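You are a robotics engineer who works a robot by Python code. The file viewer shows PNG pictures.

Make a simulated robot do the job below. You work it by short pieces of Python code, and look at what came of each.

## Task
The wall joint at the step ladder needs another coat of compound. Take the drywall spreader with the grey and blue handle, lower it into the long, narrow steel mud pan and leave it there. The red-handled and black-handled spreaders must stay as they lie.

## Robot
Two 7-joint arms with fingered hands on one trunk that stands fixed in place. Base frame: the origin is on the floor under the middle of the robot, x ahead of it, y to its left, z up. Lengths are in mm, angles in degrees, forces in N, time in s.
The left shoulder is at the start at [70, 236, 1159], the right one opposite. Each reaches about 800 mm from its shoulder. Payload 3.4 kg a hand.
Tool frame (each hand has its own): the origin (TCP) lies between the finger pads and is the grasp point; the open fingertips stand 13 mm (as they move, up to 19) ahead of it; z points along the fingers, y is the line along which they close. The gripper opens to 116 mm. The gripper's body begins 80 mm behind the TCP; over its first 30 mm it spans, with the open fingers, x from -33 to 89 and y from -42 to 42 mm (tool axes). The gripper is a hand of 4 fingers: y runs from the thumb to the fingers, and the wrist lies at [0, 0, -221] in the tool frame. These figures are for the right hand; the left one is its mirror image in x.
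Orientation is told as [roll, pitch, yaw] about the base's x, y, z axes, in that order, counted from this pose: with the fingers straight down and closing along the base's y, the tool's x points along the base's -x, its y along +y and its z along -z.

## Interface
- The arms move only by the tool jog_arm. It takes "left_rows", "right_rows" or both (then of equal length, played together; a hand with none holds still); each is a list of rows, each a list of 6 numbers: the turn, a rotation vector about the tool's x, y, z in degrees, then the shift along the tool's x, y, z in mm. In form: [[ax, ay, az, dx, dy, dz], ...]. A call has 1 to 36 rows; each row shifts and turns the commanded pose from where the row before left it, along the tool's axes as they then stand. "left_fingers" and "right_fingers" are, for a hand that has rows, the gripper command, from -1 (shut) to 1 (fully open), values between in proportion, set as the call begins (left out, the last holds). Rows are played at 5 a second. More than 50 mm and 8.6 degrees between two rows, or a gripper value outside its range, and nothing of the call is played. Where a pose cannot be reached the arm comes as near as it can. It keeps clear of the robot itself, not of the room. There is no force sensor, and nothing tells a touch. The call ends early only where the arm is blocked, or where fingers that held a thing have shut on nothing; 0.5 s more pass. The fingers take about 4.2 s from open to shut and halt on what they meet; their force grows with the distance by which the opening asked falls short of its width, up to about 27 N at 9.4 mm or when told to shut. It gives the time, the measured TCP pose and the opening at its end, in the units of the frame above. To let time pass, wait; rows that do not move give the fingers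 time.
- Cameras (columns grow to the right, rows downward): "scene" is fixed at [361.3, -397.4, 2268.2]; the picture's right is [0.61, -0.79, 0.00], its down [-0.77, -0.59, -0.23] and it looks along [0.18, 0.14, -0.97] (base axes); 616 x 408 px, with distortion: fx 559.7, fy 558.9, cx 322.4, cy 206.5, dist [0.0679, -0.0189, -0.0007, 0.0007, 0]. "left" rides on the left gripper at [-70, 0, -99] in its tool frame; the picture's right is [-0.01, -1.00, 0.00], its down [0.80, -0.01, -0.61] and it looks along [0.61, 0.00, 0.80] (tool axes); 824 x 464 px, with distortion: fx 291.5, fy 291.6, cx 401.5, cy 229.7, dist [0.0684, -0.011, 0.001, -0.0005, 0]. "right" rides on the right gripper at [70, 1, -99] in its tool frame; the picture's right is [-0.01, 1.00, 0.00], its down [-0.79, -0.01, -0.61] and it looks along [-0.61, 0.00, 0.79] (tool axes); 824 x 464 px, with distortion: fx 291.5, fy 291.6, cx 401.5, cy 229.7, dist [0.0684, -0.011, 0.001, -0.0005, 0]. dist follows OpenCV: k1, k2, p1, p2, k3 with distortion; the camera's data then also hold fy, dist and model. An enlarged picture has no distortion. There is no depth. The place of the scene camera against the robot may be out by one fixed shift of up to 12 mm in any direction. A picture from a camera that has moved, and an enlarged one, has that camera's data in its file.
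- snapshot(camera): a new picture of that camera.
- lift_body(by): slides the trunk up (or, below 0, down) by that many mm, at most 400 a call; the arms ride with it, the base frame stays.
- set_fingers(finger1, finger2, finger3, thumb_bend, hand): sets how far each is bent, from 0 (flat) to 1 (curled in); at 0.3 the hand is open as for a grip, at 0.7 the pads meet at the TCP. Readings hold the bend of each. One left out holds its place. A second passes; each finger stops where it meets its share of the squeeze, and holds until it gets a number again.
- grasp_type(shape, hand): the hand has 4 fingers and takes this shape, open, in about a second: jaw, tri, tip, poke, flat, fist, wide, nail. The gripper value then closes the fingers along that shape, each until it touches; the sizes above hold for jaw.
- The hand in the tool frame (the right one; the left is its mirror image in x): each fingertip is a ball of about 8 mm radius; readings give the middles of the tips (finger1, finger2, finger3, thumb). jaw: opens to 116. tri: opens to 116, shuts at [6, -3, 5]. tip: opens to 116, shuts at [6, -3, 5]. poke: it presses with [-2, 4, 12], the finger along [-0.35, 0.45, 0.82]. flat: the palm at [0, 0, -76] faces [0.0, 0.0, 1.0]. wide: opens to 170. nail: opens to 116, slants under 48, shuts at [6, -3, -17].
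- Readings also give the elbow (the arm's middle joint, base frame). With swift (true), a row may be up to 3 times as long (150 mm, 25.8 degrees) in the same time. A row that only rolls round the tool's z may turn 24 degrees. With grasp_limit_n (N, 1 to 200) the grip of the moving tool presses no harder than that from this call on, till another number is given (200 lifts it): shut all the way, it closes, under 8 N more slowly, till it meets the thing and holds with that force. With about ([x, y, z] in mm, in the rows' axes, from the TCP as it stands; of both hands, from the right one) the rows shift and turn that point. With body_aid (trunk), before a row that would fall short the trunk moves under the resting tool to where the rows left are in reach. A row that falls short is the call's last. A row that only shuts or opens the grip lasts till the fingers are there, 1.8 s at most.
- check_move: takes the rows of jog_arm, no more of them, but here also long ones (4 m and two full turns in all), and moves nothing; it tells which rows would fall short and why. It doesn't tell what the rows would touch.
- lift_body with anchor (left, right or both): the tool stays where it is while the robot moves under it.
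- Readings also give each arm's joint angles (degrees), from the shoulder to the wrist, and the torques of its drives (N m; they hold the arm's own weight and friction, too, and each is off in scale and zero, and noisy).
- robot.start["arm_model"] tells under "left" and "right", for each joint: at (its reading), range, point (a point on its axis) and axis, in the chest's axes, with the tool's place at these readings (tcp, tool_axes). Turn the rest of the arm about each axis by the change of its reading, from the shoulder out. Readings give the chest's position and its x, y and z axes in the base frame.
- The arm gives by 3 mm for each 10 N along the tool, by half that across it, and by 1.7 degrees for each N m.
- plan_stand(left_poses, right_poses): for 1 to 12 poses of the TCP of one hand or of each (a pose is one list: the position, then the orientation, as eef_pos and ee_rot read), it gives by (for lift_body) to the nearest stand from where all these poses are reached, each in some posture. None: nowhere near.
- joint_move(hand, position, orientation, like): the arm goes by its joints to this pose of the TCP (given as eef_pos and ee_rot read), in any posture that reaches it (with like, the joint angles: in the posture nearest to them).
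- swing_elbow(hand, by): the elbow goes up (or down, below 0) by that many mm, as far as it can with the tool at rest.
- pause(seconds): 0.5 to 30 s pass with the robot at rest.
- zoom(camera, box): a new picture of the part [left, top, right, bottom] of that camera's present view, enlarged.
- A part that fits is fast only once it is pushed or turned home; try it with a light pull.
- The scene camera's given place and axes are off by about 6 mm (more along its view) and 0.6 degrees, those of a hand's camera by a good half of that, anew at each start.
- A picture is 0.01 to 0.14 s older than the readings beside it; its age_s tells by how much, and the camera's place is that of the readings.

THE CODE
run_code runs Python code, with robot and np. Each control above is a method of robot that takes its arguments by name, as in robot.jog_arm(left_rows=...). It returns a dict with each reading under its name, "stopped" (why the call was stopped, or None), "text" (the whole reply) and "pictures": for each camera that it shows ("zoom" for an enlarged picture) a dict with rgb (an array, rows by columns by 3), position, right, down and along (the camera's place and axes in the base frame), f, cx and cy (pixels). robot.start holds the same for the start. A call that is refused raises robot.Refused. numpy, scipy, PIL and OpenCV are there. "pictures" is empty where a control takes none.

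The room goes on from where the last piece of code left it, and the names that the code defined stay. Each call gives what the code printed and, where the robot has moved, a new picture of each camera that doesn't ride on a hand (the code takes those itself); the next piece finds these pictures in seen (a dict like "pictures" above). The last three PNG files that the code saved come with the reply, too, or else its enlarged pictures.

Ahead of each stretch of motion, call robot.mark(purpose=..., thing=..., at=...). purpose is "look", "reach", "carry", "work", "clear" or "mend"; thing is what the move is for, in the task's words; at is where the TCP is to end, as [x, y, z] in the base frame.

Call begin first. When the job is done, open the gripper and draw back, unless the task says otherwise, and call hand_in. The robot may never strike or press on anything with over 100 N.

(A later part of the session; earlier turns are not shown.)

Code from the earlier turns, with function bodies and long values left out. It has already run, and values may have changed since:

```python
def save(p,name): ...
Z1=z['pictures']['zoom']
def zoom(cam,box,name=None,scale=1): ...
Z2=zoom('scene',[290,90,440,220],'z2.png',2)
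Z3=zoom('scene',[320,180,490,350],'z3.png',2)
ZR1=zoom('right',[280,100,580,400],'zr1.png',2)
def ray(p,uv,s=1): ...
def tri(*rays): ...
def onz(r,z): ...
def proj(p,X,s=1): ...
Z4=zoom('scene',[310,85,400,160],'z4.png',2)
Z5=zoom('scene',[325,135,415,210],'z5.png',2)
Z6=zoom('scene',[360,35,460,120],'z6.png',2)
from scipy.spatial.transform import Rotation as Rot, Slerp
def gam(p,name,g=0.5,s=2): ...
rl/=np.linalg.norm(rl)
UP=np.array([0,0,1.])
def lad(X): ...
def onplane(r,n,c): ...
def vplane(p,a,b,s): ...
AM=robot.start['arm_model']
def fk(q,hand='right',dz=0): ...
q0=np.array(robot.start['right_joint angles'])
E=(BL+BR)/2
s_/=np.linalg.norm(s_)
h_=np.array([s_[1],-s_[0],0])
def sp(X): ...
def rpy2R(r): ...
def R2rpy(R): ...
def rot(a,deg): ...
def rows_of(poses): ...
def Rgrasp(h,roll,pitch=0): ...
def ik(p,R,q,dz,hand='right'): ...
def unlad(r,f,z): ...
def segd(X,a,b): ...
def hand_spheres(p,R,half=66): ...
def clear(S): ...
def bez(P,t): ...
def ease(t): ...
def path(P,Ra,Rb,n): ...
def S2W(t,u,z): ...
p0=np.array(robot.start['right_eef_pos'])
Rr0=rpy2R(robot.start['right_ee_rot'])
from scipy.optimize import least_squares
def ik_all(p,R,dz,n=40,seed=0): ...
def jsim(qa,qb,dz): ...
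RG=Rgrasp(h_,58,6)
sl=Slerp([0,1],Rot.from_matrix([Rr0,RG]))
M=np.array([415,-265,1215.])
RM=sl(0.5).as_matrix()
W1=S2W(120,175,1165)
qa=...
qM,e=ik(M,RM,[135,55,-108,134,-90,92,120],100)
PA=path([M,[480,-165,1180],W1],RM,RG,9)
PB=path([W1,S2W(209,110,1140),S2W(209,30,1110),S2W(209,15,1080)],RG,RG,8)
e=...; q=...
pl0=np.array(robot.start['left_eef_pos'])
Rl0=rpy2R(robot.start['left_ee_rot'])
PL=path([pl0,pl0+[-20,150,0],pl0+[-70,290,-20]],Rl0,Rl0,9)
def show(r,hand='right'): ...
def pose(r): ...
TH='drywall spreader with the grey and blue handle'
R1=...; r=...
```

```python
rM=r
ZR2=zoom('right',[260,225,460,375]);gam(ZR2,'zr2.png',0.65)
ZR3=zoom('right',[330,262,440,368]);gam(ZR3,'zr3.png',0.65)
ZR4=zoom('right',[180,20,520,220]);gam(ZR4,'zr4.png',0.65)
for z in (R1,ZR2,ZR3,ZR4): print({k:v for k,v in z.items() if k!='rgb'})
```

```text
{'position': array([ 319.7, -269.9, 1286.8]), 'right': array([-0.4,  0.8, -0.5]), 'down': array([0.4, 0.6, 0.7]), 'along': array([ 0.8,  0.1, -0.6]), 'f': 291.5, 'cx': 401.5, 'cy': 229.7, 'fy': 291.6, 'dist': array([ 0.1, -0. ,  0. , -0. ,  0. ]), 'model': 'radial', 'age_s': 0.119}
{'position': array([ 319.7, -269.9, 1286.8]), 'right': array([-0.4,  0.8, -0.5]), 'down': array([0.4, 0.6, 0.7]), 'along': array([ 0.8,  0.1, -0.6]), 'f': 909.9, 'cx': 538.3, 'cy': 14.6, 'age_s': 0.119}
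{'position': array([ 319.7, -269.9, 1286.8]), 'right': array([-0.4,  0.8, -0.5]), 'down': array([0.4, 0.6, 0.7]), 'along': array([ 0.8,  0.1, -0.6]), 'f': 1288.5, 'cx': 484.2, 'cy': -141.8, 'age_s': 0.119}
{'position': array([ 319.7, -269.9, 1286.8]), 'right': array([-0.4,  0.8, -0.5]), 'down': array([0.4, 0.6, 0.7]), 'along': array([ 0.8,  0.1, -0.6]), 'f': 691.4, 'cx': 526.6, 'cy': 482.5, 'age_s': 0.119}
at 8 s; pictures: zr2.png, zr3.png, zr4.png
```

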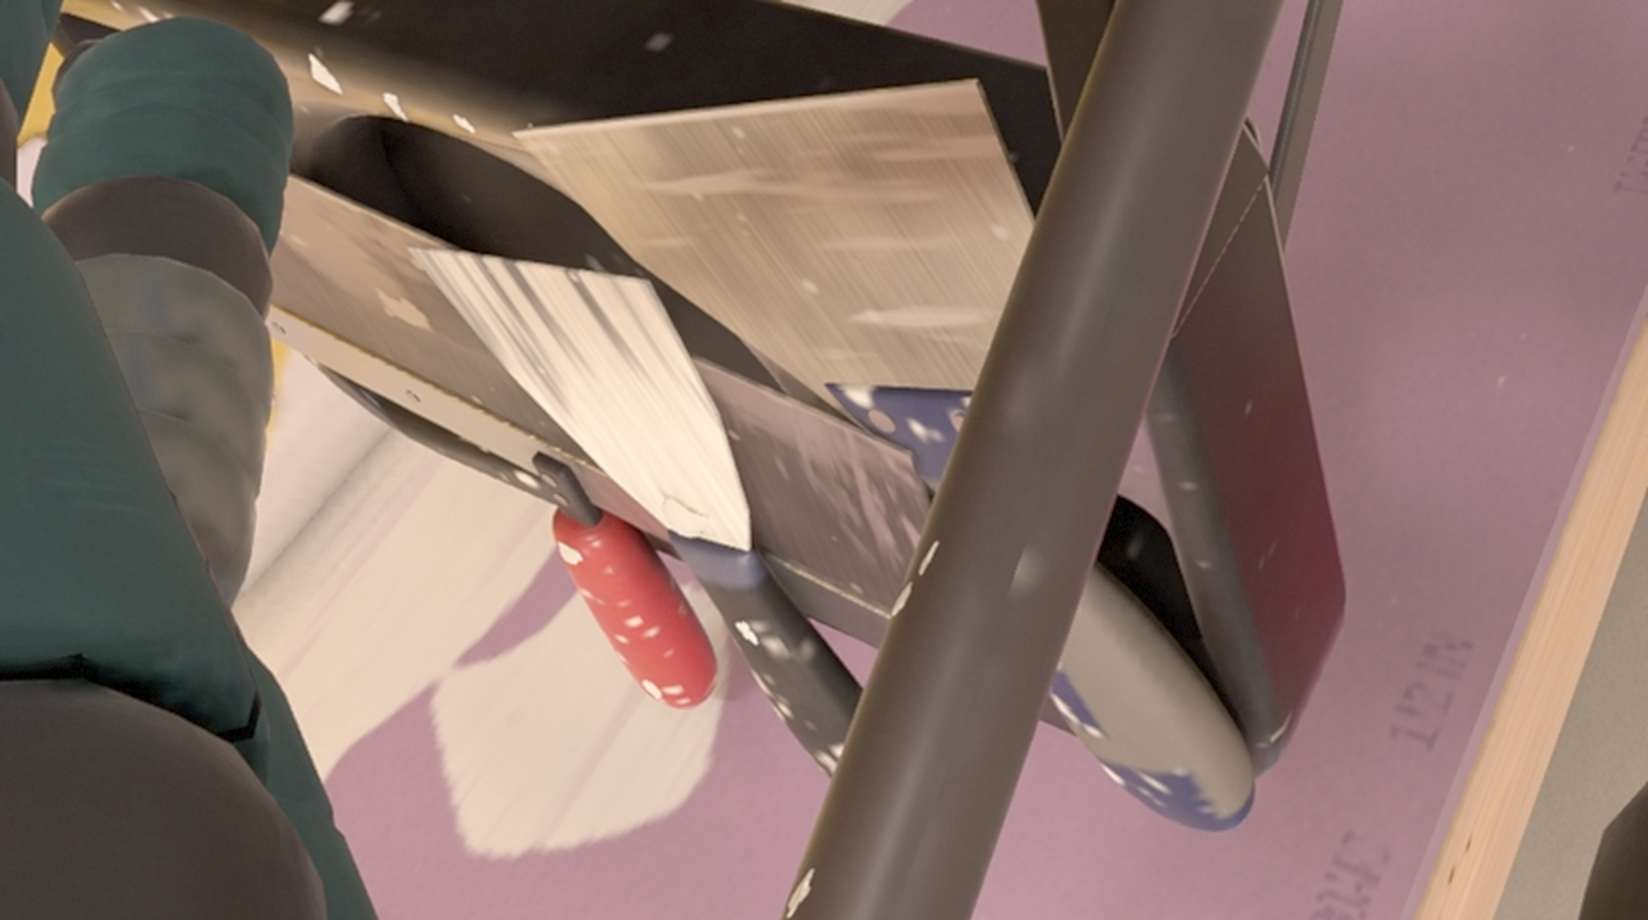

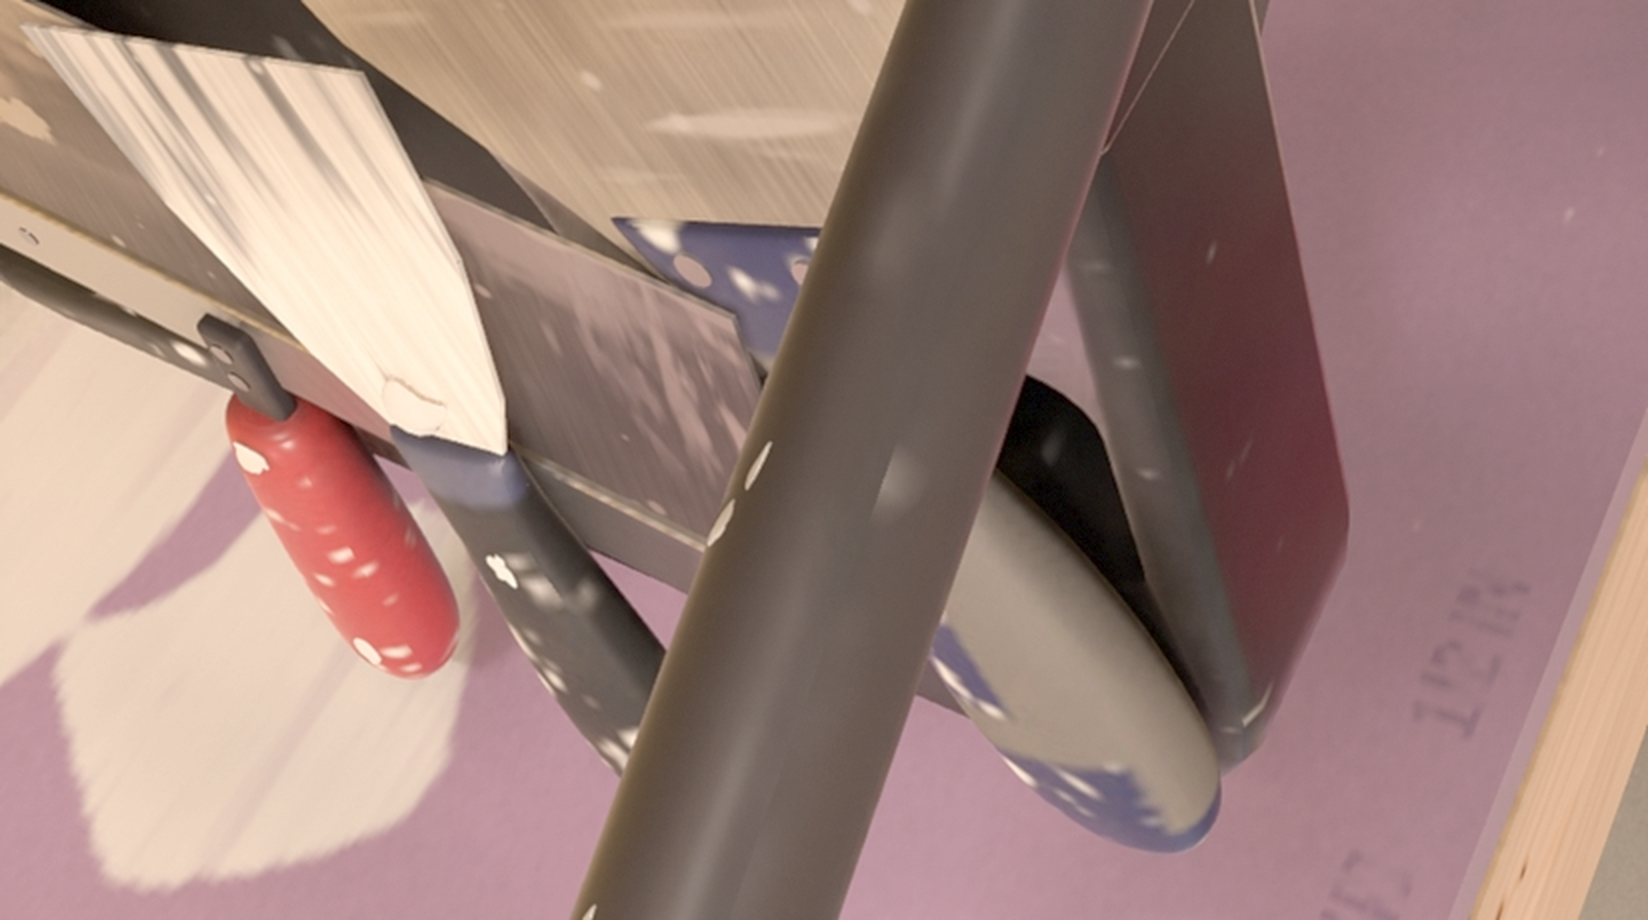

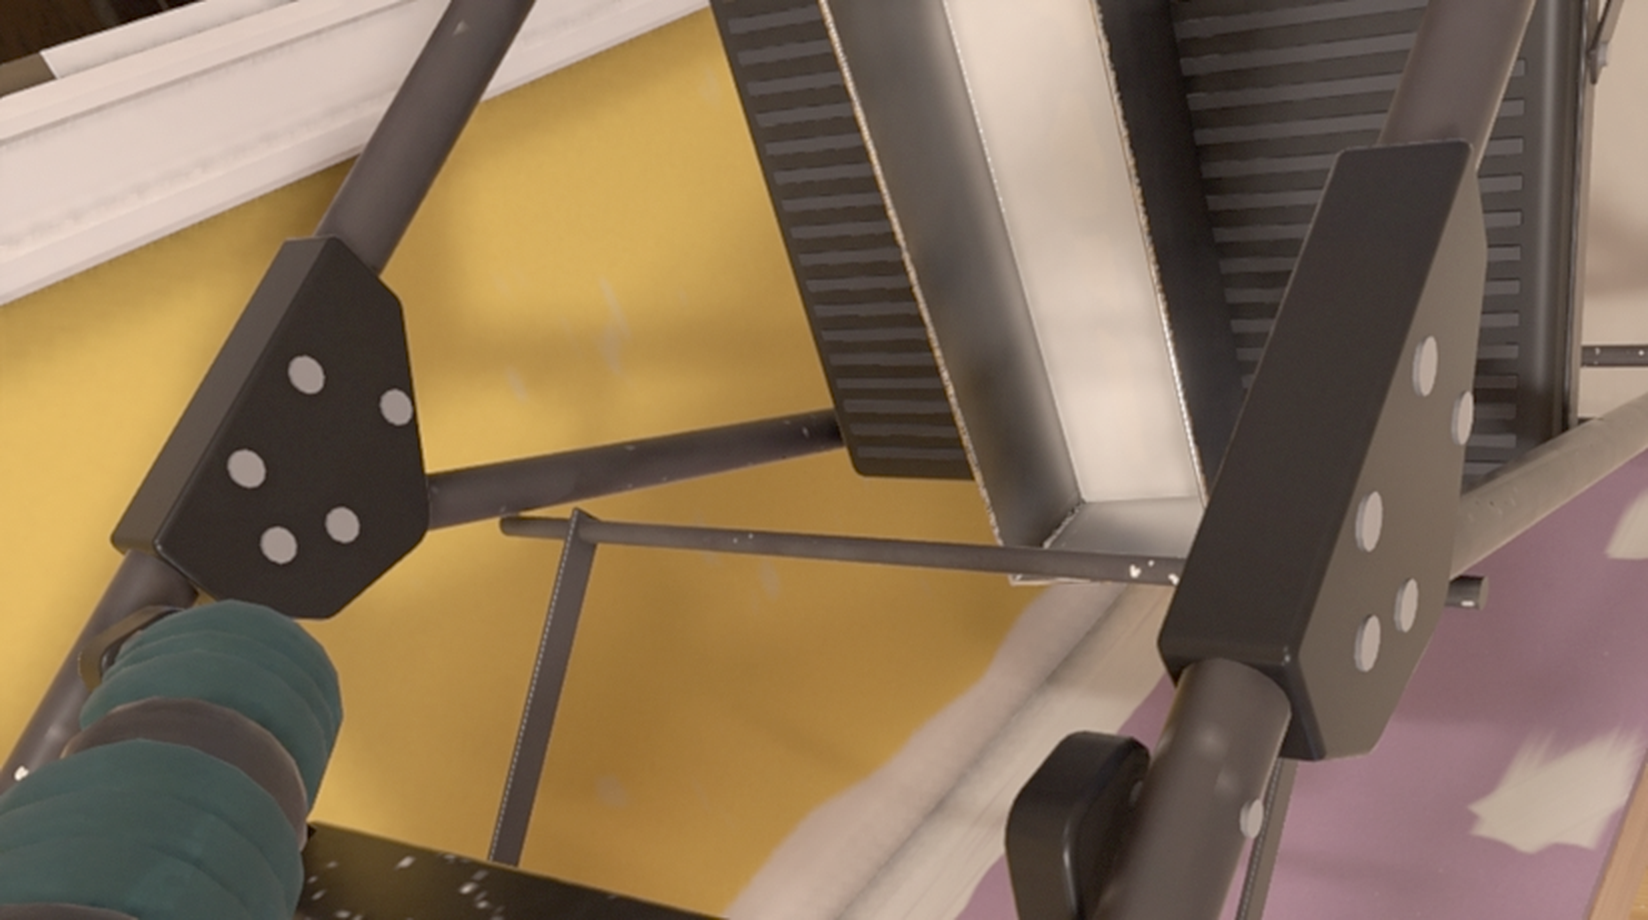

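```python
VIEWS={}  # name -> (picture, scale, group)
for n,p in dict(Z1=Z1,Z2=Z2,Z3=Z3,Z4=Z4,Z5=Z5,Z6=Z6).items(): VIEWS[n]=(p,2,'scene')
VIEWS['ZR1']=(ZR1,2,'h0')
for n,p in dict(ZR2=ZR2,ZR3=ZR3,ZR4=ZR4,R1=R1).items(): VIEWS[n]=(p,2,'h1')
OB={
'panFL':{'Z3':(460,108),'ZR1':(902,382)},'panFR':{'Z3':(658,85),'ZR1':(803,448),'ZR4':(1011,584)},
'panNR':{'Z3':(763,706),'ZR1':(494,207)},'panNL':{'Z3':(551,731),'ZR1':(588,97)},
'botFR':{'Z3':(628,130),'ZR1':(802,398),'ZR4':(1083,501)},'botNR':{'Z3':(720,688),'ZR1':(524,172)},
'bladeR':{'Z5':(1013,475),'ZR1':(888,742),'ZR2':(513,133)},'bladeL':{'Z5':(294,781),'ZR1':(1066,575),'ZR2':(977,79)},
'blkL':{'Z5':(847,301),'ZR1':(970,760),'ZR3':(364,72)},'blkR':{'Z2':(1068,373),'ZR1':(855,836),'ZR3':(22,25)},
'rod1':{'Z3':(393,194),'ZR1':(924,385),'ZR4':(1175,577)},'rod2':{'Z3':(421,197),'ZR1':(905,395),'ZR4':(1135,571)},
'sp1':{'Z2':(1083,541),'ZR1':(794,783),'ZR2':(323,73)},'sp2':{'Z2':(1012,533),'ZR1':(829,773),'ZR2':(394,105)},'sp3':{'Z5':(1117,445),'ZR1':(862,757),'ZR2':(463,123)},
'riv1':{'Z3':(1062,344),'ZR1':(494,581),'ZR4':(306,374)},'riv2':{'Z3':(1083,294),'ZR1':(501,638),'ZR4':(246,468)},'riv3':{'Z3':(1080,235),'ZR1':(530,663),'ZR4':(279,545)},
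'riv4':{'Z3':(1062,234),'ZR1':(543,636),'ZR4':(342,525)},
'redC':{'Z5':(494,157),'ZR3':(737,316)},'ferR':{'Z5':(623,203),'ZR3':(612,218)},'frivR':{'Z5':(528,195),'ZR3':(692,271)},
'redsp1':{'Z6':(831,514),'ZR3':(251,458)},'redsp2':{'Z6':(816,163),'ZR3':(367,651)},
'railsp1':{'Z5':(89,467),'ZR2':(928,557)},'railsp2':{'Z5':(101,616),'ZR2':(901,598)},
'trsp1':{'Z4':(320,621),'ZR3':(1148,473)},'trsp2':{'Z4':(318,773),'ZR3':(1127,363)},
'blsp1':{'Z5':(593,383),'ZR2':(809,286)},'blsp2':{'Z5':(624,607),'ZR2':(738,132)},
'rrail1':{'Z1':(1093,528),'R1':(252,559)},'rrail2':{'Z1':(1140,416),'R1':(205,643)},
}
del OB['railsp1'],OB['railsp2']
def bundle(verbose=True):
    groups=sorted({VIEWS[v][2] for o in OB.values() for v in o})
    names=[n for n in OB if len(OB[n])>1]
    X0=np.array([tri(*[ray(VIEWS[v][0],uv,VIEWS[v][1]) for v,uv in OB[n].items()])[0] for n in names])
    obs=[]
    for i,n in enumerate(names):
        for v,uv in OB[n].items():
            p,s,g=VIEWS[v];o,d=ray(p,uv,s);C=np.stack([p['right'],p['down'],p['along']],1)
            obs.append((i,groups.index(g),o,C,C.T@d,g=='scene',n,v))
    ng=len(groups)
    def cam(x,gi,o,C,sc):
        e=x[6+6*gi:12+6*gi]+(0 if sc else x[:6])
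        return o+C@e[3:],C@Rot.from_rotvec(np.radians(e[:3])).as_matrix()
    def res(x,full=False):
        X=x[6+6*ng:].reshape(-1,3);out=[x[:3]/0.3,x[3:6]/2.5];det=[]
        for gi,g in enumerate(groups):
            e=x[6+6*gi:12+6*gi]
            out+=[e[:3]/0.5,e[3:]/8] if g=='scene' else [e[:3]/0.1,e[3:]/0.7]
        for i,gi,o,C,dc,sc,n,v in obs:
            o2,C2=cam(x,gi,o,C,sc);w=C2.T@(X[i]-o2);dist=np.linalg.norm(w);rr=(w/dist-dc)
            out.append(rr/(0.0005 if sc else 0.0013));det.append((n,v,round(float(np.linalg.norm(rr)*dist),1)))
        zs=np.array([X[names.index(k)][2] for k in('panFL','panFR','panNR','panNL')]);out.append((zs-zs.mean())/1.0)
        return det if full else np.concatenate(out)
    sol=least_squares(res,np.r_[np.zeros(6+6*ng),X0.ravel()],loss='soft_l1',x_scale='jac')
    x=sol.x;PT=dict(zip(names,x[6+6*ng:].reshape(-1,3)));det=res(x,True)
    CE={g:x[6+6*i:12+6*i]+(0 if g=='scene' else x[:6]) for i,g in enumerate(groups)};CE['mount']=x[:6]
    if verbose:
        for g in CE: print(g,CE[g].round(2).tolist())
        for n in names: print(n,PT[n],'tu',sp(PT[n]),[d[2] for d in det if d[0]==n])
    return PT,CE
def fix(p,g):
    e=CE[g];C=np.stack([p['right'],p['down'],p['along']],1);C2=C@Rot.from_rotvec(np.radians(e[:3])).as_matrix()
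    return {**p,'position':p['position']+C@e[3:],'right':C2[:,0],'down':C2[:,1],'along':C2[:,2]}
PT,CE=bundle()
```

```text
h0 [0.03, -0.17, -0.19, 2.24, 1.14, -0.24]
h1 [0.1, -0.21, -0.05, 2.28, 0.8, -0.53]
scene [-0.03, -0.51, 0.09, 0.33, 3.21, -3.21]
mount [0.06, -0.18, -0.11, 2.19, 0.93, -0.37]
panFL [ 720.2 -276.   777.4] tu [ 44.3 -34.2] [0.3, 0.7]
panFR [ 799.2 -357.3  777. ] tu [  11.1 -142.7] [0.1, 3.2, 1.0]
panNR [ 554.  -601.8  777.3] tu [-321.3  -45.6] [1.3, 1.8]
panNL [ 472.5 -520.   777.1] tu [-288.9   65.2] [0.3, 0.4]
botFR [ 785.1 -357.   713.6] tu [   4.6 -130.1] [0.4, 0.8, 0.4]
botNR [ 554.2 -587.1  714.8] tu [-308.3  -38.6] [0.8, 2.3]
bladeR [ 723.5 -330.5 1119.7] tu [ -1.9 -63.4] [0.3, 0.1, 0.3]
bladeL [ 590.1 -256.3 1115. ] tu [-1.2 89.2] [0.1, 0.3, 0.1]
blkL [ 730.4 -284.6 1126. ] tu [ 41.6 -47.4] [0.3, 0.6, 0.3]
blkR [ 813.5 -344.  1126.8] tu [  29.6 -148.8] [0.2, 0.7, 0.4]
rod1 [ 631.8 -286.6  902.7] tu [-7.6 38.1] [0.2, 0.2, 0.3]
rod2 [ 639.  -299.1  904.5] tu [-15.   25.7] [0.1, 0.1, 0.1]
sp1 [ 771.  -382.4 1117.4] tu [ -24.5 -130.1] [0.3, 0.5, 0.4]
sp2 [ 758.7 -361.8 1117.9] tu [ -12.3 -109.3] [0.2, 0.3, 0.1]
sp3 [ 741.3 -343.4 1118. ] tu [ -4.6 -85.2] [0.2, 0.4, 0.0]
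riv1 [ 756.  -592.5  970.1] tu [-215.8 -218.1] [0.2, 0.4, 0.0]
riv2 [ 769.3 -581.2 1010.6] tu [-199.4 -224.3] [0.3, 0.4, 0.2]
riv3 [ 790.5 -563.4 1015.7] tu [-173.7 -234.3] [0.1, 0.2, 0.2]
riv4 [ 794.9 -559.7  988.8] tu [-168.3 -236.4] [0.2, 0.3, 0.3]
redC [ 711.3 -212.8 1128.6] tu [95.3  4. ] [0.1, 0.1]
ferR [ 720.5 -237.8 1124.3] tu [ 77.9 -16.1] [0.2, 0.2]
frivR [ 709.3 -223.  1127.9] tu [85.5  0.8] [0.1, 0.1]
redsp1 [ 914.9 -257.6 1140.5] tu [ 154.2 -196. ] [0.1, 0.2]
redsp2 [ 981.3 -205.9 1144.5] tu [ 231.5 -229.2] [0.1, 0.2]
trsp1 [ 687.5 -148.  1118.3] tu [140.7  56.1] [0.0, 0.0]
trsp2 [ 662.4 -166.7 1117.7] tu [112.2  69.1] [0.0, 0.0]
blsp1 [ 688.  -255.1 1121.8] tu [47.1  4. ] [0.1, 0.1]
blsp2 [ 656.2 -286.5 1118.4] tu [ 4.2 16.8] [0.1, 0.1]
rrail1 [ 854.7 -507.5 1265. ] tu [ -93.8 -263.7] [0.5, 1.0]
rrail2 [ 884.  -490.9 1317.6] tu [ -65.1 -281.3] [0.2, 0.4]
at 8 s; pictures: none, as the robot has not moved
```

```python
def setframe():
    global E,s_,h_
    E=(PT['bladeL']+PT['bladeR'])/2;s_=PT['bladeL']-PT['bladeR'];s_[2]=0;s_/=np.linalg.norm(s_);h_=np.array([s_[1],-s_[0],0]);print(E,h_.round(3).tolist())
setframe()
nL,cL=vplane(fix(ZR2,'h1'),(1197,0),(877,915),2)
a=onplane(ray(fix(Z1,'scene'),(101,405)),nL,cL);b=onplane(ray(fix(Z1,'scene'),(96,210)),nL,cL);print(a,b,lad(a),lad(b))
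rr=(PT['sp1']-PT['sp3']);print(rr/np.linalg.norm(rr)*100)
nr=np.cross(b-a,rl);nr/=np.linalg.norm(nr);cr=nr@a
railpts=[onplane(ray(fix(Z1,'scene'),uv),nr,cr) for uv in [(101,405),(96,210),(108,175),(140,155),(200,150),(530,138),(575,148),(593,185),(508,411)]]
for X in railpts: print(X,lad(X))
def railL(z): return a+(b-a)*(z-a[2])/(b[2]-a[2])
RA,RB=a.copy(),b.copy()
def railL(z): return RA+(RB-RA)*(z-RA[2])/(RB[2]-RA[2])
OBS=[(u,v,14,'rail%d'%i) for i,(u,v) in enumerate(zip(railpts[:-1],railpts[1:]))]
OBS+=[(railL(930),railL(1030),27,'hingeL'),(railL(930),railL(400),14,'lowL'),(railL(1030)+440*rl,railL(400)+465*rl,20,'lowR'),(PT['rod1']-90*rl,PT['rod1']+350*rl,6,'rod')]
W1=S2W(125,175,1172)
pM,RMm=pose(rM)
PA=path([pM,[470,-150,1185],W1],RMm,RG,9)
for p,R in PA: print(p,clear(hand_spheres(p,R)))
PB=path([W1,S2W(209,110,1150),S2W(209,30,1120),S2W(209,15,1090)],RG,RG,8)
print(robot.check_move(right_rows=rows_of(PA)+rows_of(PB))['text'])
```

```text
[ 656.8 -293.4 1117.3] [0.486, 0.874, 0.0]
[ 529.  -244.7 1094.2] [ 627.1 -168.  1332. ] [ 527.   249.  1094.2] [ 531.   373.5 1332. ]
[ 60.6 -79.5  -1.1]
[ 529.  -244.7 1094.2] [ 527.   249.  1094.2]
[ 627.1 -168.  1332. ] [ 531.   373.5 1332. ]
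[ 648.  -165.3 1365.9] [ 542.3  391.2 1365.9]
[ 672.3 -180.  1383.5] [ 569.2  400.4 1383.5]
[ 704.9 -217.  1385.9] [ 618.6  401.7 1385.9]
[ 878.6 -425.7 1385. ] [ 890.1  401.2 1385. ]
[ 900.1 -460.4 1374. ] [ 930.5  395.4 1374. ]
[ 902.8 -493.4 1337.4] [ 957.5  376.3 1337.4]
[ 792.2 -586.7 1061. ] [ 958.2  231.7 1061. ]
[ 415.3 -264.9 1214.7] (128, 'finger', 'rail0')
[ 422.6 -250.2 1210.9] (115, 'finger', 'rail0')
[ 434.4 -228.8 1205.4] (92, 'finger', 'rail0')
[ 450.2 -203.9 1198.9] (66, 'finger', 'rail0')
[ 469.4 -178.3 1192.3] (43, 'finger', 'rail0')
[ 490.9 -154.4 1186.2] (32, 'finger', 'rail0')
[ 513.3 -133.9 1180.9] (27, 'finger', 'rail0')
[ 534.5 -117.6 1176.7] (26, 'finger', 'rail0')
[ 552.5 -106.  1173.8] (35, 'finger', 'rail0')
[ 564.6  -99.1 1172. ] (43, 'finger', 'rail0')
every row is in reach
right fingertips at the last pose, as now bent (base frame): [[711.0, -105.0, 1032.0], [726.0, -71.0, 1034.0], [787.0, -104.0, 1147.0], [772.0, -139.0, 1144.0]]
at 8 s; pictures: scene
```

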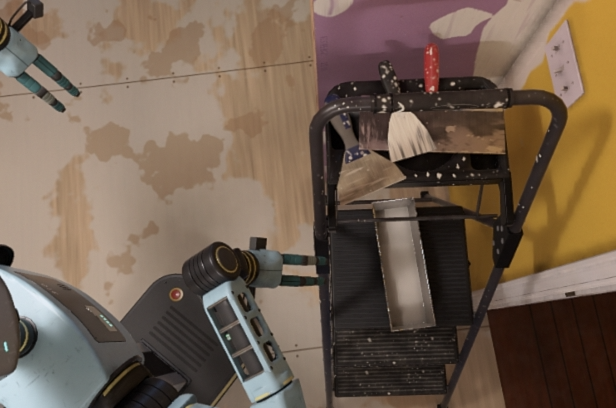

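```python
def fl3(p): return [float(v) for v in p]
robot.mark(purpose='reach',thing=TH,at=fl3(W1))
r=robot.jog_arm(right_rows=rows_of(PA));show(r);rW1=r
R2=robot.snapshot(camera='right')['pictures']['right'];gam(R2,'r2.png',0.75)
uv=proj(R2,np.array([S2W(70,-30,1125),S2W(245,-20,1150),S2W(245,30,1080),S2W(100,60,1110)]));print(uv)
box=[int(max(0,uv[:,0].min()-10)),int(max(0,uv[:,1].min()-10)),int(uv[:,0].max()+10),int(uv[:,1].max()+10)]
ZR5=zoom('right',box);gam(ZR5,'zr5.png',0.65)
```

```text
stopped None t 11.5
  eef_pos [564.0, -98.4, 1173.5]
  ee_rot [-58.6, -3.3, 66.3]
  grip_width 115.6
  bend [0.3, 0.3, 0.3, 0.3]
  fingertips [[19.5, 65.7, 4.7], [-19.3, 65.7, 4.8], [-18.7, -65.8, 5.2], [19.1, -66.0, 4.9]]
  joint angles [123.4, 19.1, -117.5, 110.1, -121.3, 85.7, 118.4]
  joint torques [10.91, 1.58, 5.09, -2.33, -0.52, 0.38, -0.01]
  elbow [299.6, -303.3, 1394.0]
  chest [3.7, 1.3, 1259.0]
[[309.8 -14.4]
 [328.4 193.4]
 [404.  196.1]
 [389.1  58.6]]
at 12 s; pictures: scene, r2.png, zr5.png
```

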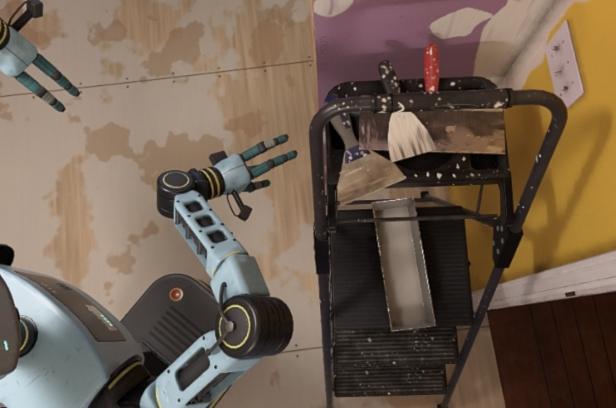

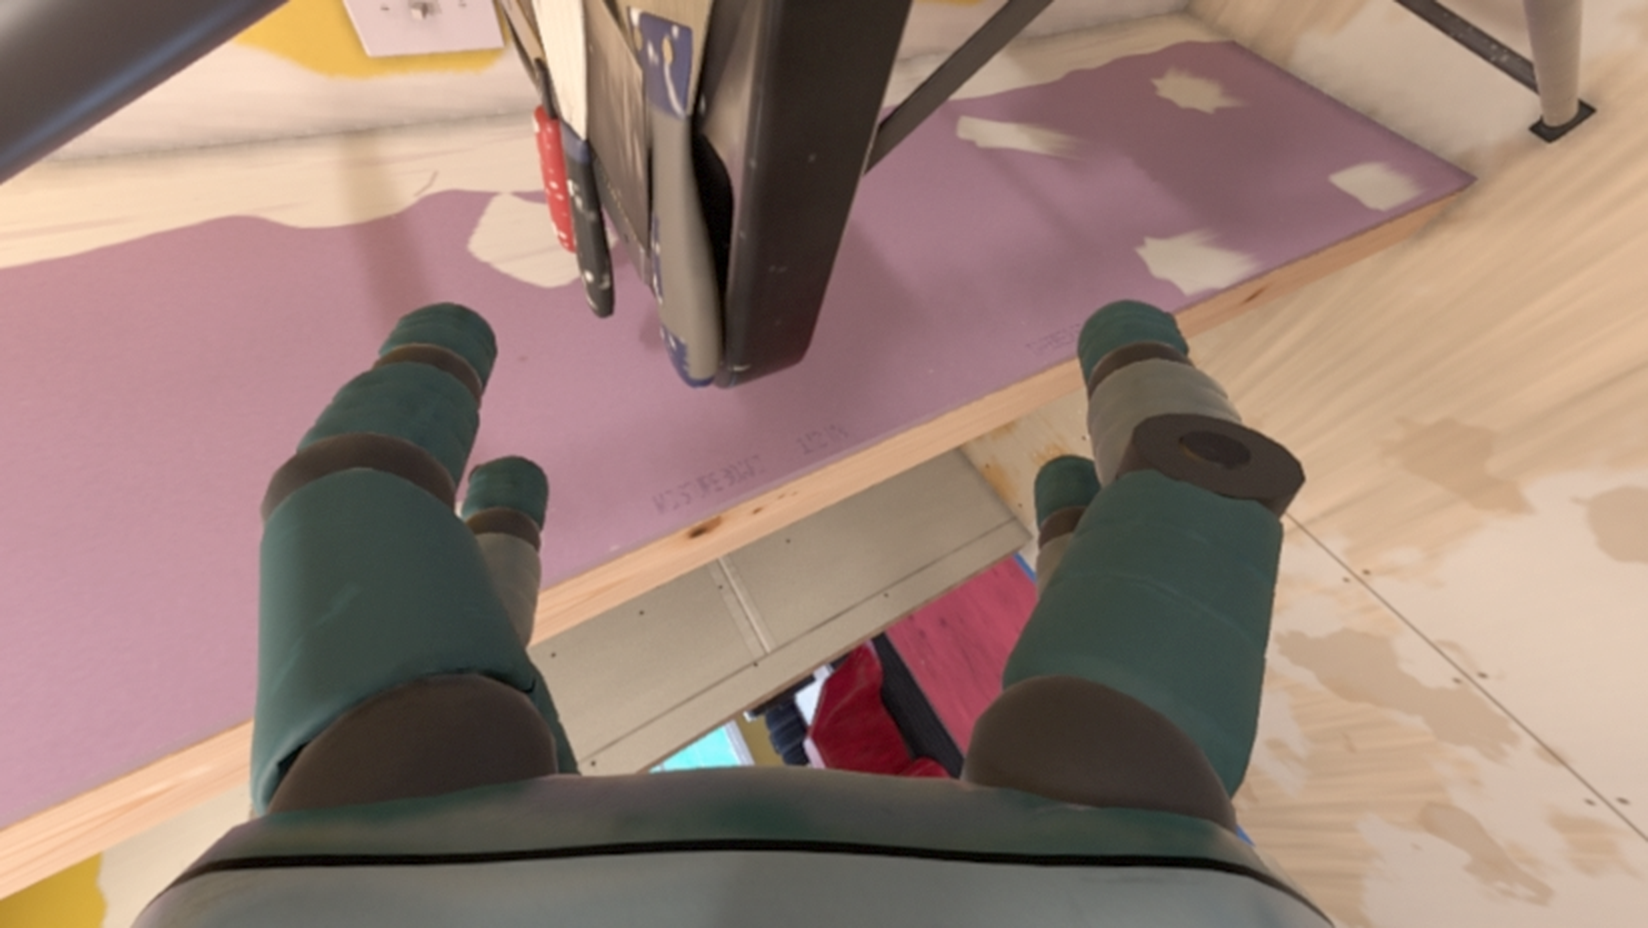

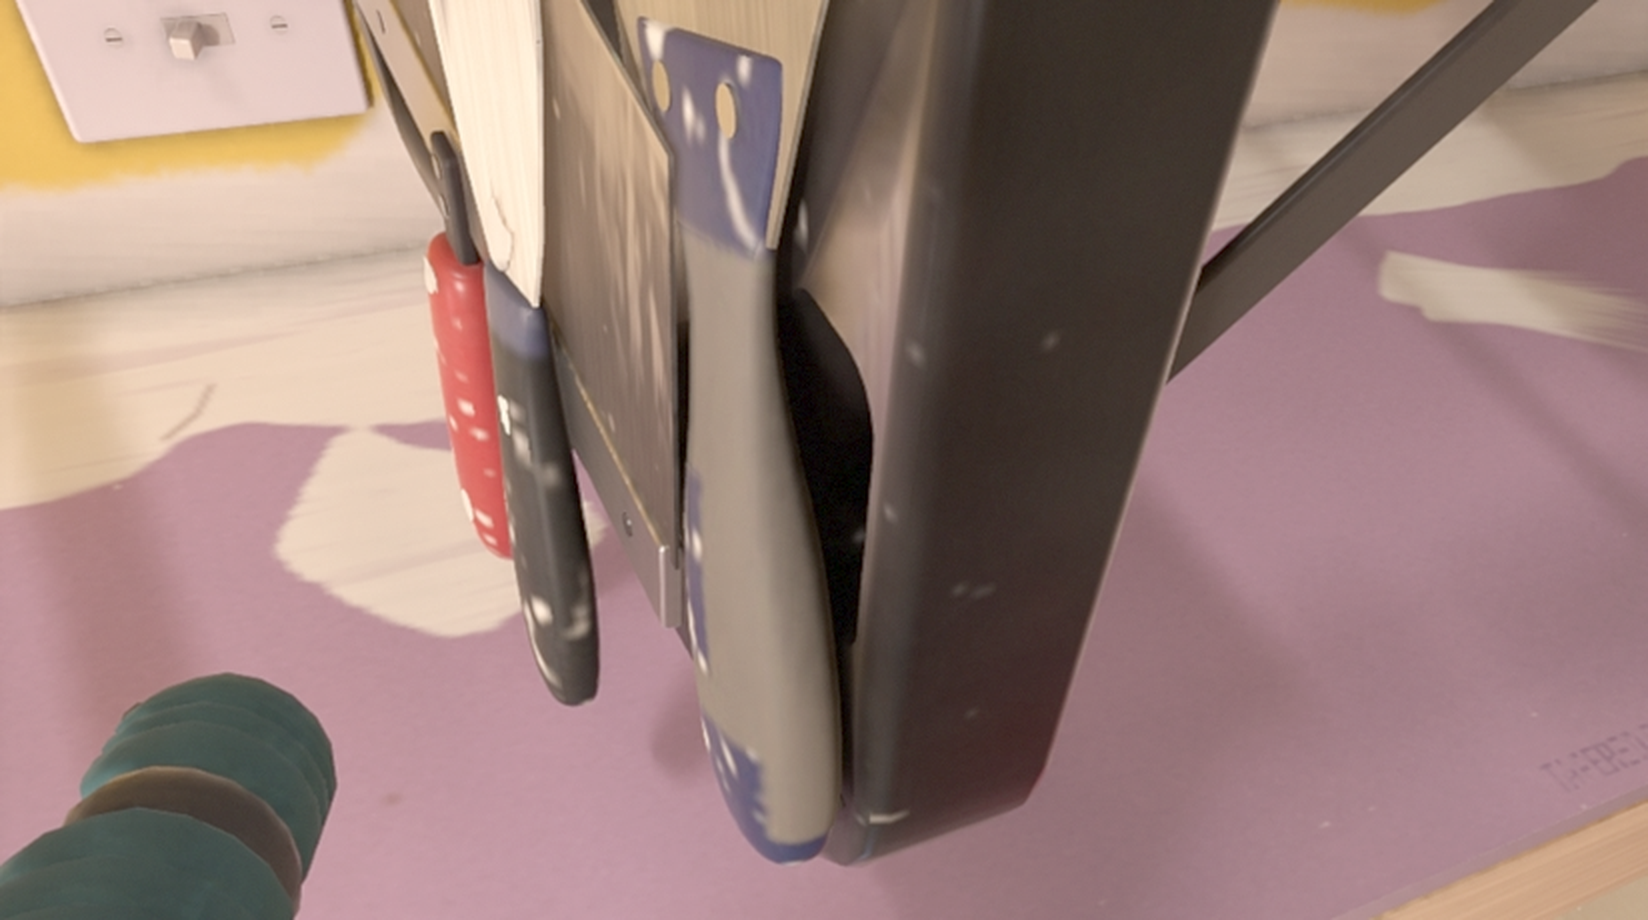

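```python
VIEWS['ZR5']=(ZR5,2,'h2')
OB['redC']['ZR5']=(671,153);OB['ferR']['ZR5']=(641,17);OB['frivR']['ZR5']=(661,85)
OB['frivL']={'Z5':(401,248),'ZR5':(726,110)};OB['ferL']={'Z5':(350,316),'ZR5':(782,61)}
OB['trsp1']['ZR5']=(890,513);OB['trsp2']['ZR5']=(915,352);OB['redsp1']['ZR5']=(430,273);OB['redsp2']['ZR5']=(465,505)
OB['rootL']={'Z5':(340,181),'ZR5':(777,246)};OB['redback']={'Z4':(686,114),'ZR5':(666,627)}
OB['fsp']={'Z5':(392,288),'ZR5':(744,70)};OB['trsp3']={'Z4':(376,775),'ZR5':(879,303)}
del OB['trsp3']
OB['blkroot']={'ZR3':(506,455),'ZR5':(538,307)}
PT,CE=bundle();setframe()
Z7=zoom('scene',[215,115,315,205]);gam(Z7,'z7.png',0.8)
pW,RW=pose(rW1)
print(proj(fix(Z7,'scene'),np.array([pW+RW@np.array(t) for t in rW1['right_fingertips']]),2))
ZR6=zoom('right',[310,90,400,205]);gam(ZR6,'zr6.png',0.55)
print(proj(fix(R2,'h2'),np.array([pW+RW@np.array(t) for t in rW1['right_fingertips']]),2))
```

```text
h0 [0.03, -0.18, -0.2, 2.57, 0.85, -0.32]
h1 [0.1, -0.21, -0.05, 2.66, 0.69, -0.74]
h2 [0.04, -0.19, -0.18, 2.58, 0.61, -0.41]
scene [-0.04, -0.52, 0.08, -0.0, 3.35, -2.63]
mount [0.05, -0.19, -0.14, 2.56, 0.7, -0.47]
panFL [ 719.5 -275.8  777.6] tu [ 45.9 -46.3] [0.3, 0.6]
panFR [ 798.5 -357.   777.2] tu [  13.3 -154.8] [0.1, 3.2, 1.0]
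panNR [ 553.4 -601.4  777.5] tu [-319.4  -59.4] [1.3, 1.8]
panNL [ 472.  -519.7  777.3] tu [-287.6   51.5] [0.2, 0.4]
botFR [ 784.4 -356.7  713.8] tu [   6.7 -142.3] [0.4, 0.8, 0.4]
botNR [ 553.6 -586.6  715.2] tu [-306.4  -52.3] [0.8, 2.3]
bladeR [ 722.9 -330.2 1119.7] tu [ -0.  -75.6] [0.3, 0.0, 0.3]
bladeL [ 589.6 -256.1 1114.9] tu [-0.  76.9] [0.1, 0.3, 0.1]
blkL [ 729.8 -284.4 1126. ] tu [ 43.4 -59.4] [0.3, 0.6, 0.3]
blkR [ 812.9 -343.7 1126.7] tu [  31.9 -160.9] [0.3, 0.7, 0.4]
rod1 [ 631.2 -286.3  902.8] tu [-6.2 25.8] [0.2, 0.2, 0.3]
rod2 [ 638.5 -298.8  904.6] tu [-13.6  13.4] [0.1, 0.1, 0.1]
sp1 [ 770.4 -382.1 1117.4] tu [ -22.3 -142.4] [0.3, 0.5, 0.4]
sp2 [ 758.1 -361.5 1117.9] tu [ -10.2 -121.6] [0.2, 0.3, 0.1]
sp3 [ 740.7 -343.1 1118. ] tu [ -2.6 -97.5] [0.2, 0.4, 0.0]
riv1 [ 755.4 -592.   970.2] tu [-213.  -231.3] [0.2, 0.4, 0.0]
riv2 [ 768.7 -580.7 1010.6] tu [-196.7 -237.5] [0.3, 0.3, 0.2]
riv3 [ 789.9 -563.  1015.7] tu [-170.9 -247.3] [0.1, 0.2, 0.2]
riv4 [ 794.3 -559.3  988.8] tu [-165.5 -249.4] [0.2, 0.3, 0.3]
redC [ 710.3 -213.  1129.1] tu [96.3 -7.7] [0.3, 0.5, 0.2]
ferR [ 720.2 -237.4 1123.8] tu [ 79.7 -28.2] [0.3, 0.3, 0.1]
frivR [ 708.8 -222.7 1127.9] tu [ 87. -11.] [0.1, 0.2, 0.0]
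redsp1 [ 914.1 -257.6 1140.3] tu [ 156.4 -207.5] [0.4, 0.2, 0.5]
redsp2 [ 980.5 -205.6 1144.5] tu [ 234.1 -240.2] [0.0, 0.3, 0.2]
trsp1 [ 687.3 -147.3 1118.1] tu [142.5  44.3] [0.5, 0.3, 0.2]
trsp2 [ 661.8 -166.6 1117.8] tu [113.3  57.3] [0.0, 0.1, 0.0]
blsp1 [ 687.4 -254.9 1121.7] tu [48.6 -8.1] [0.1, 0.1]
blsp2 [ 655.7 -286.3 1118.3] tu [5.7 4.5] [0.1, 0.1]
rrail1 [ 854.1 -507.1 1264.9] tu [ -90.9 -276.3] [0.5, 1.1]
rrail2 [ 883.4 -490.5 1317.5] tu [ -62.1 -293.8] [0.2, 0.4]
frivL [ 685.  -209.5 1127.3] tu [87.  16.1] [0.2, 0.1]
ferL [ 669.  -209.3 1122.9] tu [79.5 30.2] [0.2, 0.1]
rootL [ 689.8 -191.1 1123.5] tu [105.4  20.9] [0.2, 0.1]
redback [ 811.9 -143.6 1132.3] tu [206.3 -62.8] [0.1, 0.0]
fsp [ 678.2 -212.3 1125.2] tu [81.3 20.7] [0.3, 0.1]
blkroot [ 818.  -220.5 1135.4] tu [ 142.1 -105.5] [0.4, 0.2]
[ 656.2 -293.2 1117.3] [0.486, 0.874, 0.0]
[[623.6 638.8]
 [547.6 497.2]
 [783.4 225.7]
 [865.2 374.9]]
[[1134.5  333.1]
 [1076.3  490.1]
 [ 504.6  489.9]
 [ 437.5  338.8]]
at 12 s; pictures: z7.png, zr6.png
```

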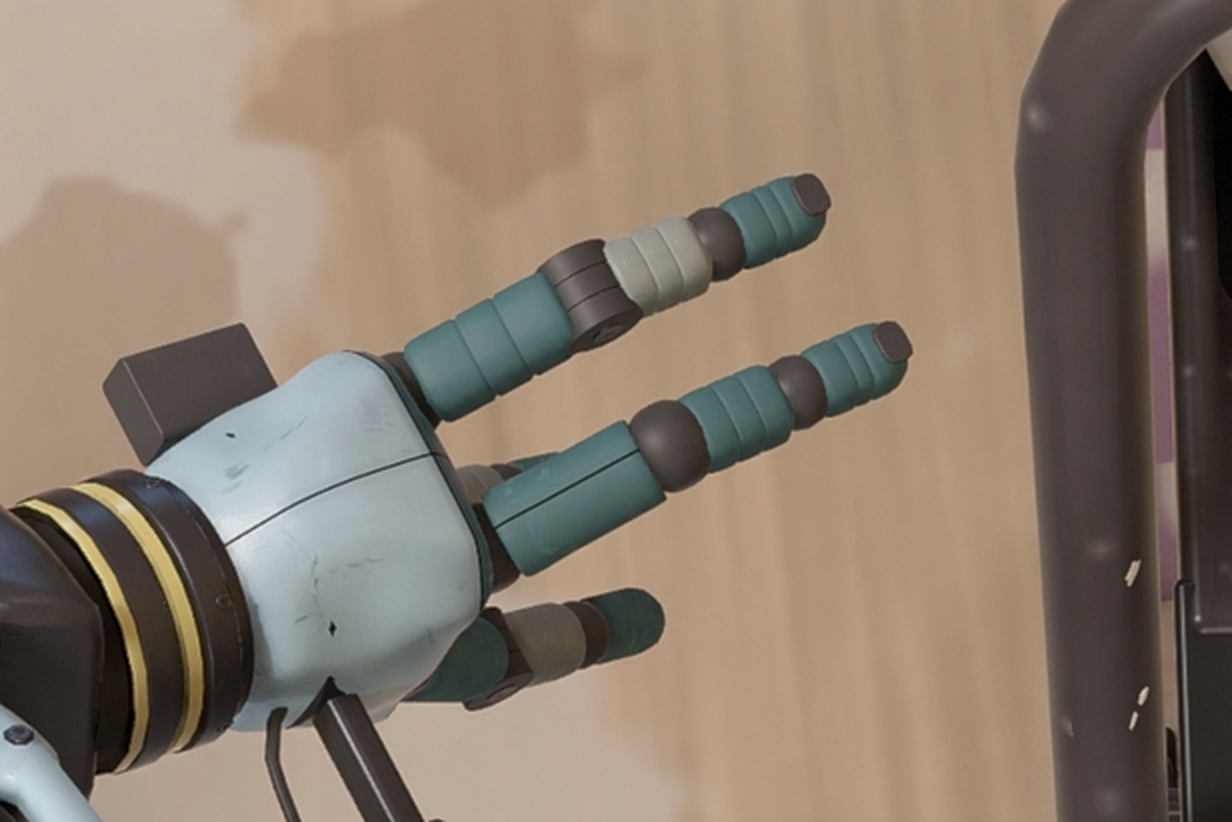

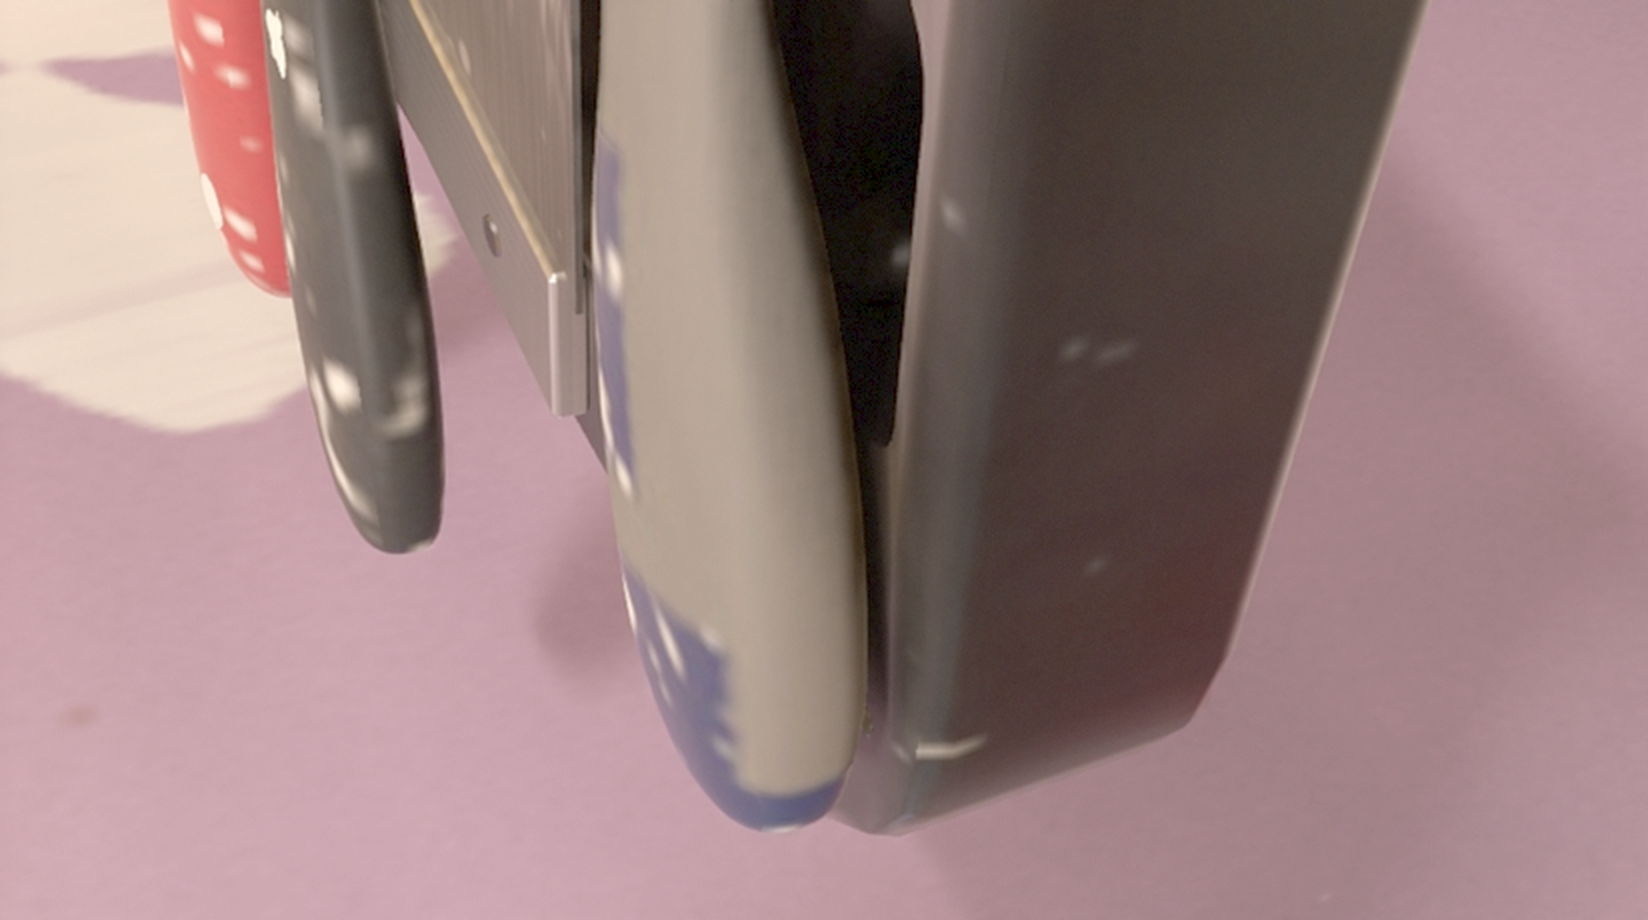

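```python
def tuz(X): return np.r_[sp(X),X[2]]
F4=fix(Z4,'scene');F6=fix(ZR6,'h2');F5=fix(ZR5,'h2');F3=fix(ZR3,'h1')
for a,b in [((497,415),(612,270)),((500,318),(624,478)),((512,480),(620,152)),((365,127),(725,745)),((385,102),(790,828))]:
    X,e=tri(ray(F4,a,2),ray(F6,b,2));print('spot',tuz(X),e)
sil=[(F4,uv) for uv in [(503,630),(625,585),(440,535),(590,480),(385,460),(572,385),(342,388),(547,308),(280,220),(456,145),(284,150),(430,117),(475,585),(605,540)]]
sil+=[(F6,uv) for uv in [(600,30),(594,150),(592,270),(600,400),(612,520),(630,620),(668,715),(705,780),(778,30),(808,170),(838,320),(858,470),(867,600),(865,700)]]
sil+=[(F3,uv) for uv in [(1020,490),(1090,562),(1150,635),(1200,712),(1220,780),(935,665),(985,738),(1040,797)]]
rs=[ray(p,uv,2) for p,uv in sil]
from scipy.interpolate import CubicSpline
TK=np.array([120,150,185,215,236.])
def hmodel(x):
    return CubicSpline(TK,x[:5]),CubicSpline(TK,x[5:10]),(lambda t:x[10]+x[11]*(t-180)/100),(lambda t:x[12]+x[13]*(t-180)/100),x[14]
def hres(x):
    A,B,uc,zc_,n=hmodel(x);out=[]
    for o,d in rs:
        l0=(S2W(180,0,1128)-o)@d;P=o+np.outer(l0+np.linspace(-90,90,721),d)
        t=(P-E)@h_;u=(P-E)@s_;k=(t>112)&(t<238);t=t[k];u=u[k];z=P[k,2]
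        out.append((np.min((np.abs((u-uc(t))/A(t))**n+np.abs((z-zc_(t)+0.03*u)/B(t))**n)**(1/n))-1)*15 if k.any() else 0)
    out+=[(zc_(105)-1124)*0.5,uc(100)*0.3,(n-2.5)*0.3]
    return np.array(out)
sol=least_squares(hres,[13,16,22,20,14,6,9,11,10,6,0,0,1128,5,2.5]);HX=sol.x;print(HX,np.abs(sol.fun).max())
A,B,uc,zcf,nn=hmodel(HX)
for t in range(120,240,10): print(t,np.array([A(t),B(t),uc(t),zcf(t)]))
TO=[onz(ray(F4,uv,2),1112) for uv in [(300,815),(289,440),(302,122),(328,72),(385,15)]]
for X in TO: print('tray out',tuz(X))
for uv in [(347,420),(355,660),(420,705)]: print('rec',tuz(onz(ray(F4,uv,2),1118)))
for uv in [(922,80),(905,280),(890,442),(860,440)]: print('rec6',tuz(onz(ray(F6,uv,2),1118)))
dT=TO[1]-TO[0];nT=np.cross(dT,UP);nT/=np.linalg.norm(nT)
for uv in [(1428,5),(1320,380),(1228,655),(1190,720),(990,200),(940,600),(915,750)]: print('wall',tuz(onplane(ray(F6,uv,2),nT,nT@TO[0])))
print('purple wall foot',lad(onz(ray(fix(R2,'h2'),(1472,180),2),0)),lad(onz(ray(fix(R2,'h2'),(1190,12),2),0)))
```

```text
spot [ 160.3   -1.8 1139.5] [0.0, 0.0]
spot [ 183.3   -8.6 1140.1] [5.1, 5.1]
spot [ 147.2    0.4 1136.9] [0.4, 0.4]
spot [ 227.4   -3.1 1135.7] [0.4, 0.4]
spot [ 239.9   -7.7 1126.8] [5.7, 5.7]
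[  12.6   16.5   22.4   20.     9.4    3.4    9.7   12.    11.2    3.6
    0.3    0.5 1129.7    6.7    2.4] 0.5335264618654967
120 [  12.6    3.4   -0.  1125.7]
130 [  13.2    6.2    0.  1126.4]
140 [  14.6    8.3    0.1 1127.1]
150 [  16.5    9.7    0.1 1127.7]
160 [  18.5   10.7    0.2 1128.4]
170 [  20.4   11.3    0.2 1129.1]
180 [  21.9   11.8    0.3 1129.7]
190 [  22.7   12.2    0.3 1130.4]
200 [  22.6   12.4    0.4 1131.1]
210 [  21.2   11.8    0.4 1131.7]
220 [  18.2   10.1    0.5 1132.4]
230 [  13.3    6.7    0.5 1133.1]
tray out [ 108.5   62.6 1112. ]
tray out [ 181.6   33.4 1112. ]
tray out [ 243.6    3.9 1112. ]
tray out [ 251.5   -5.3 1112. ]
tray out [ 258.4  -20.9 1112. ]
rec [ 178.8   22.1 1118. ]
rec [ 131.8   40.7 1118. ]
rec [ 118.1   32.6 1118. ]
rec6 [ 131.2   39.1 1118. ]
rec6 [ 154.5   30.4 1118. ]
rec6 [ 177.    21.7 1118. ]
rec6 [ 180.7   12.9 1118. ]
wall [ 128.8   54.5 1069. ]
wall [ 177.2   35.2 1067.6]
wall [ 225.5   16.  1068.6]
wall [ 237.8   11.1 1071.9]
wall [ 139.2   50.3 1117.1]
wall [ 195.    28.1 1116.5]
wall [ 222.7   17.1 1117.1]
purple wall foot [532.8 657.7   0. ] [1023.7  694.8   -0. ]
at 12 s; pictures: none, as the robot has not moved
```

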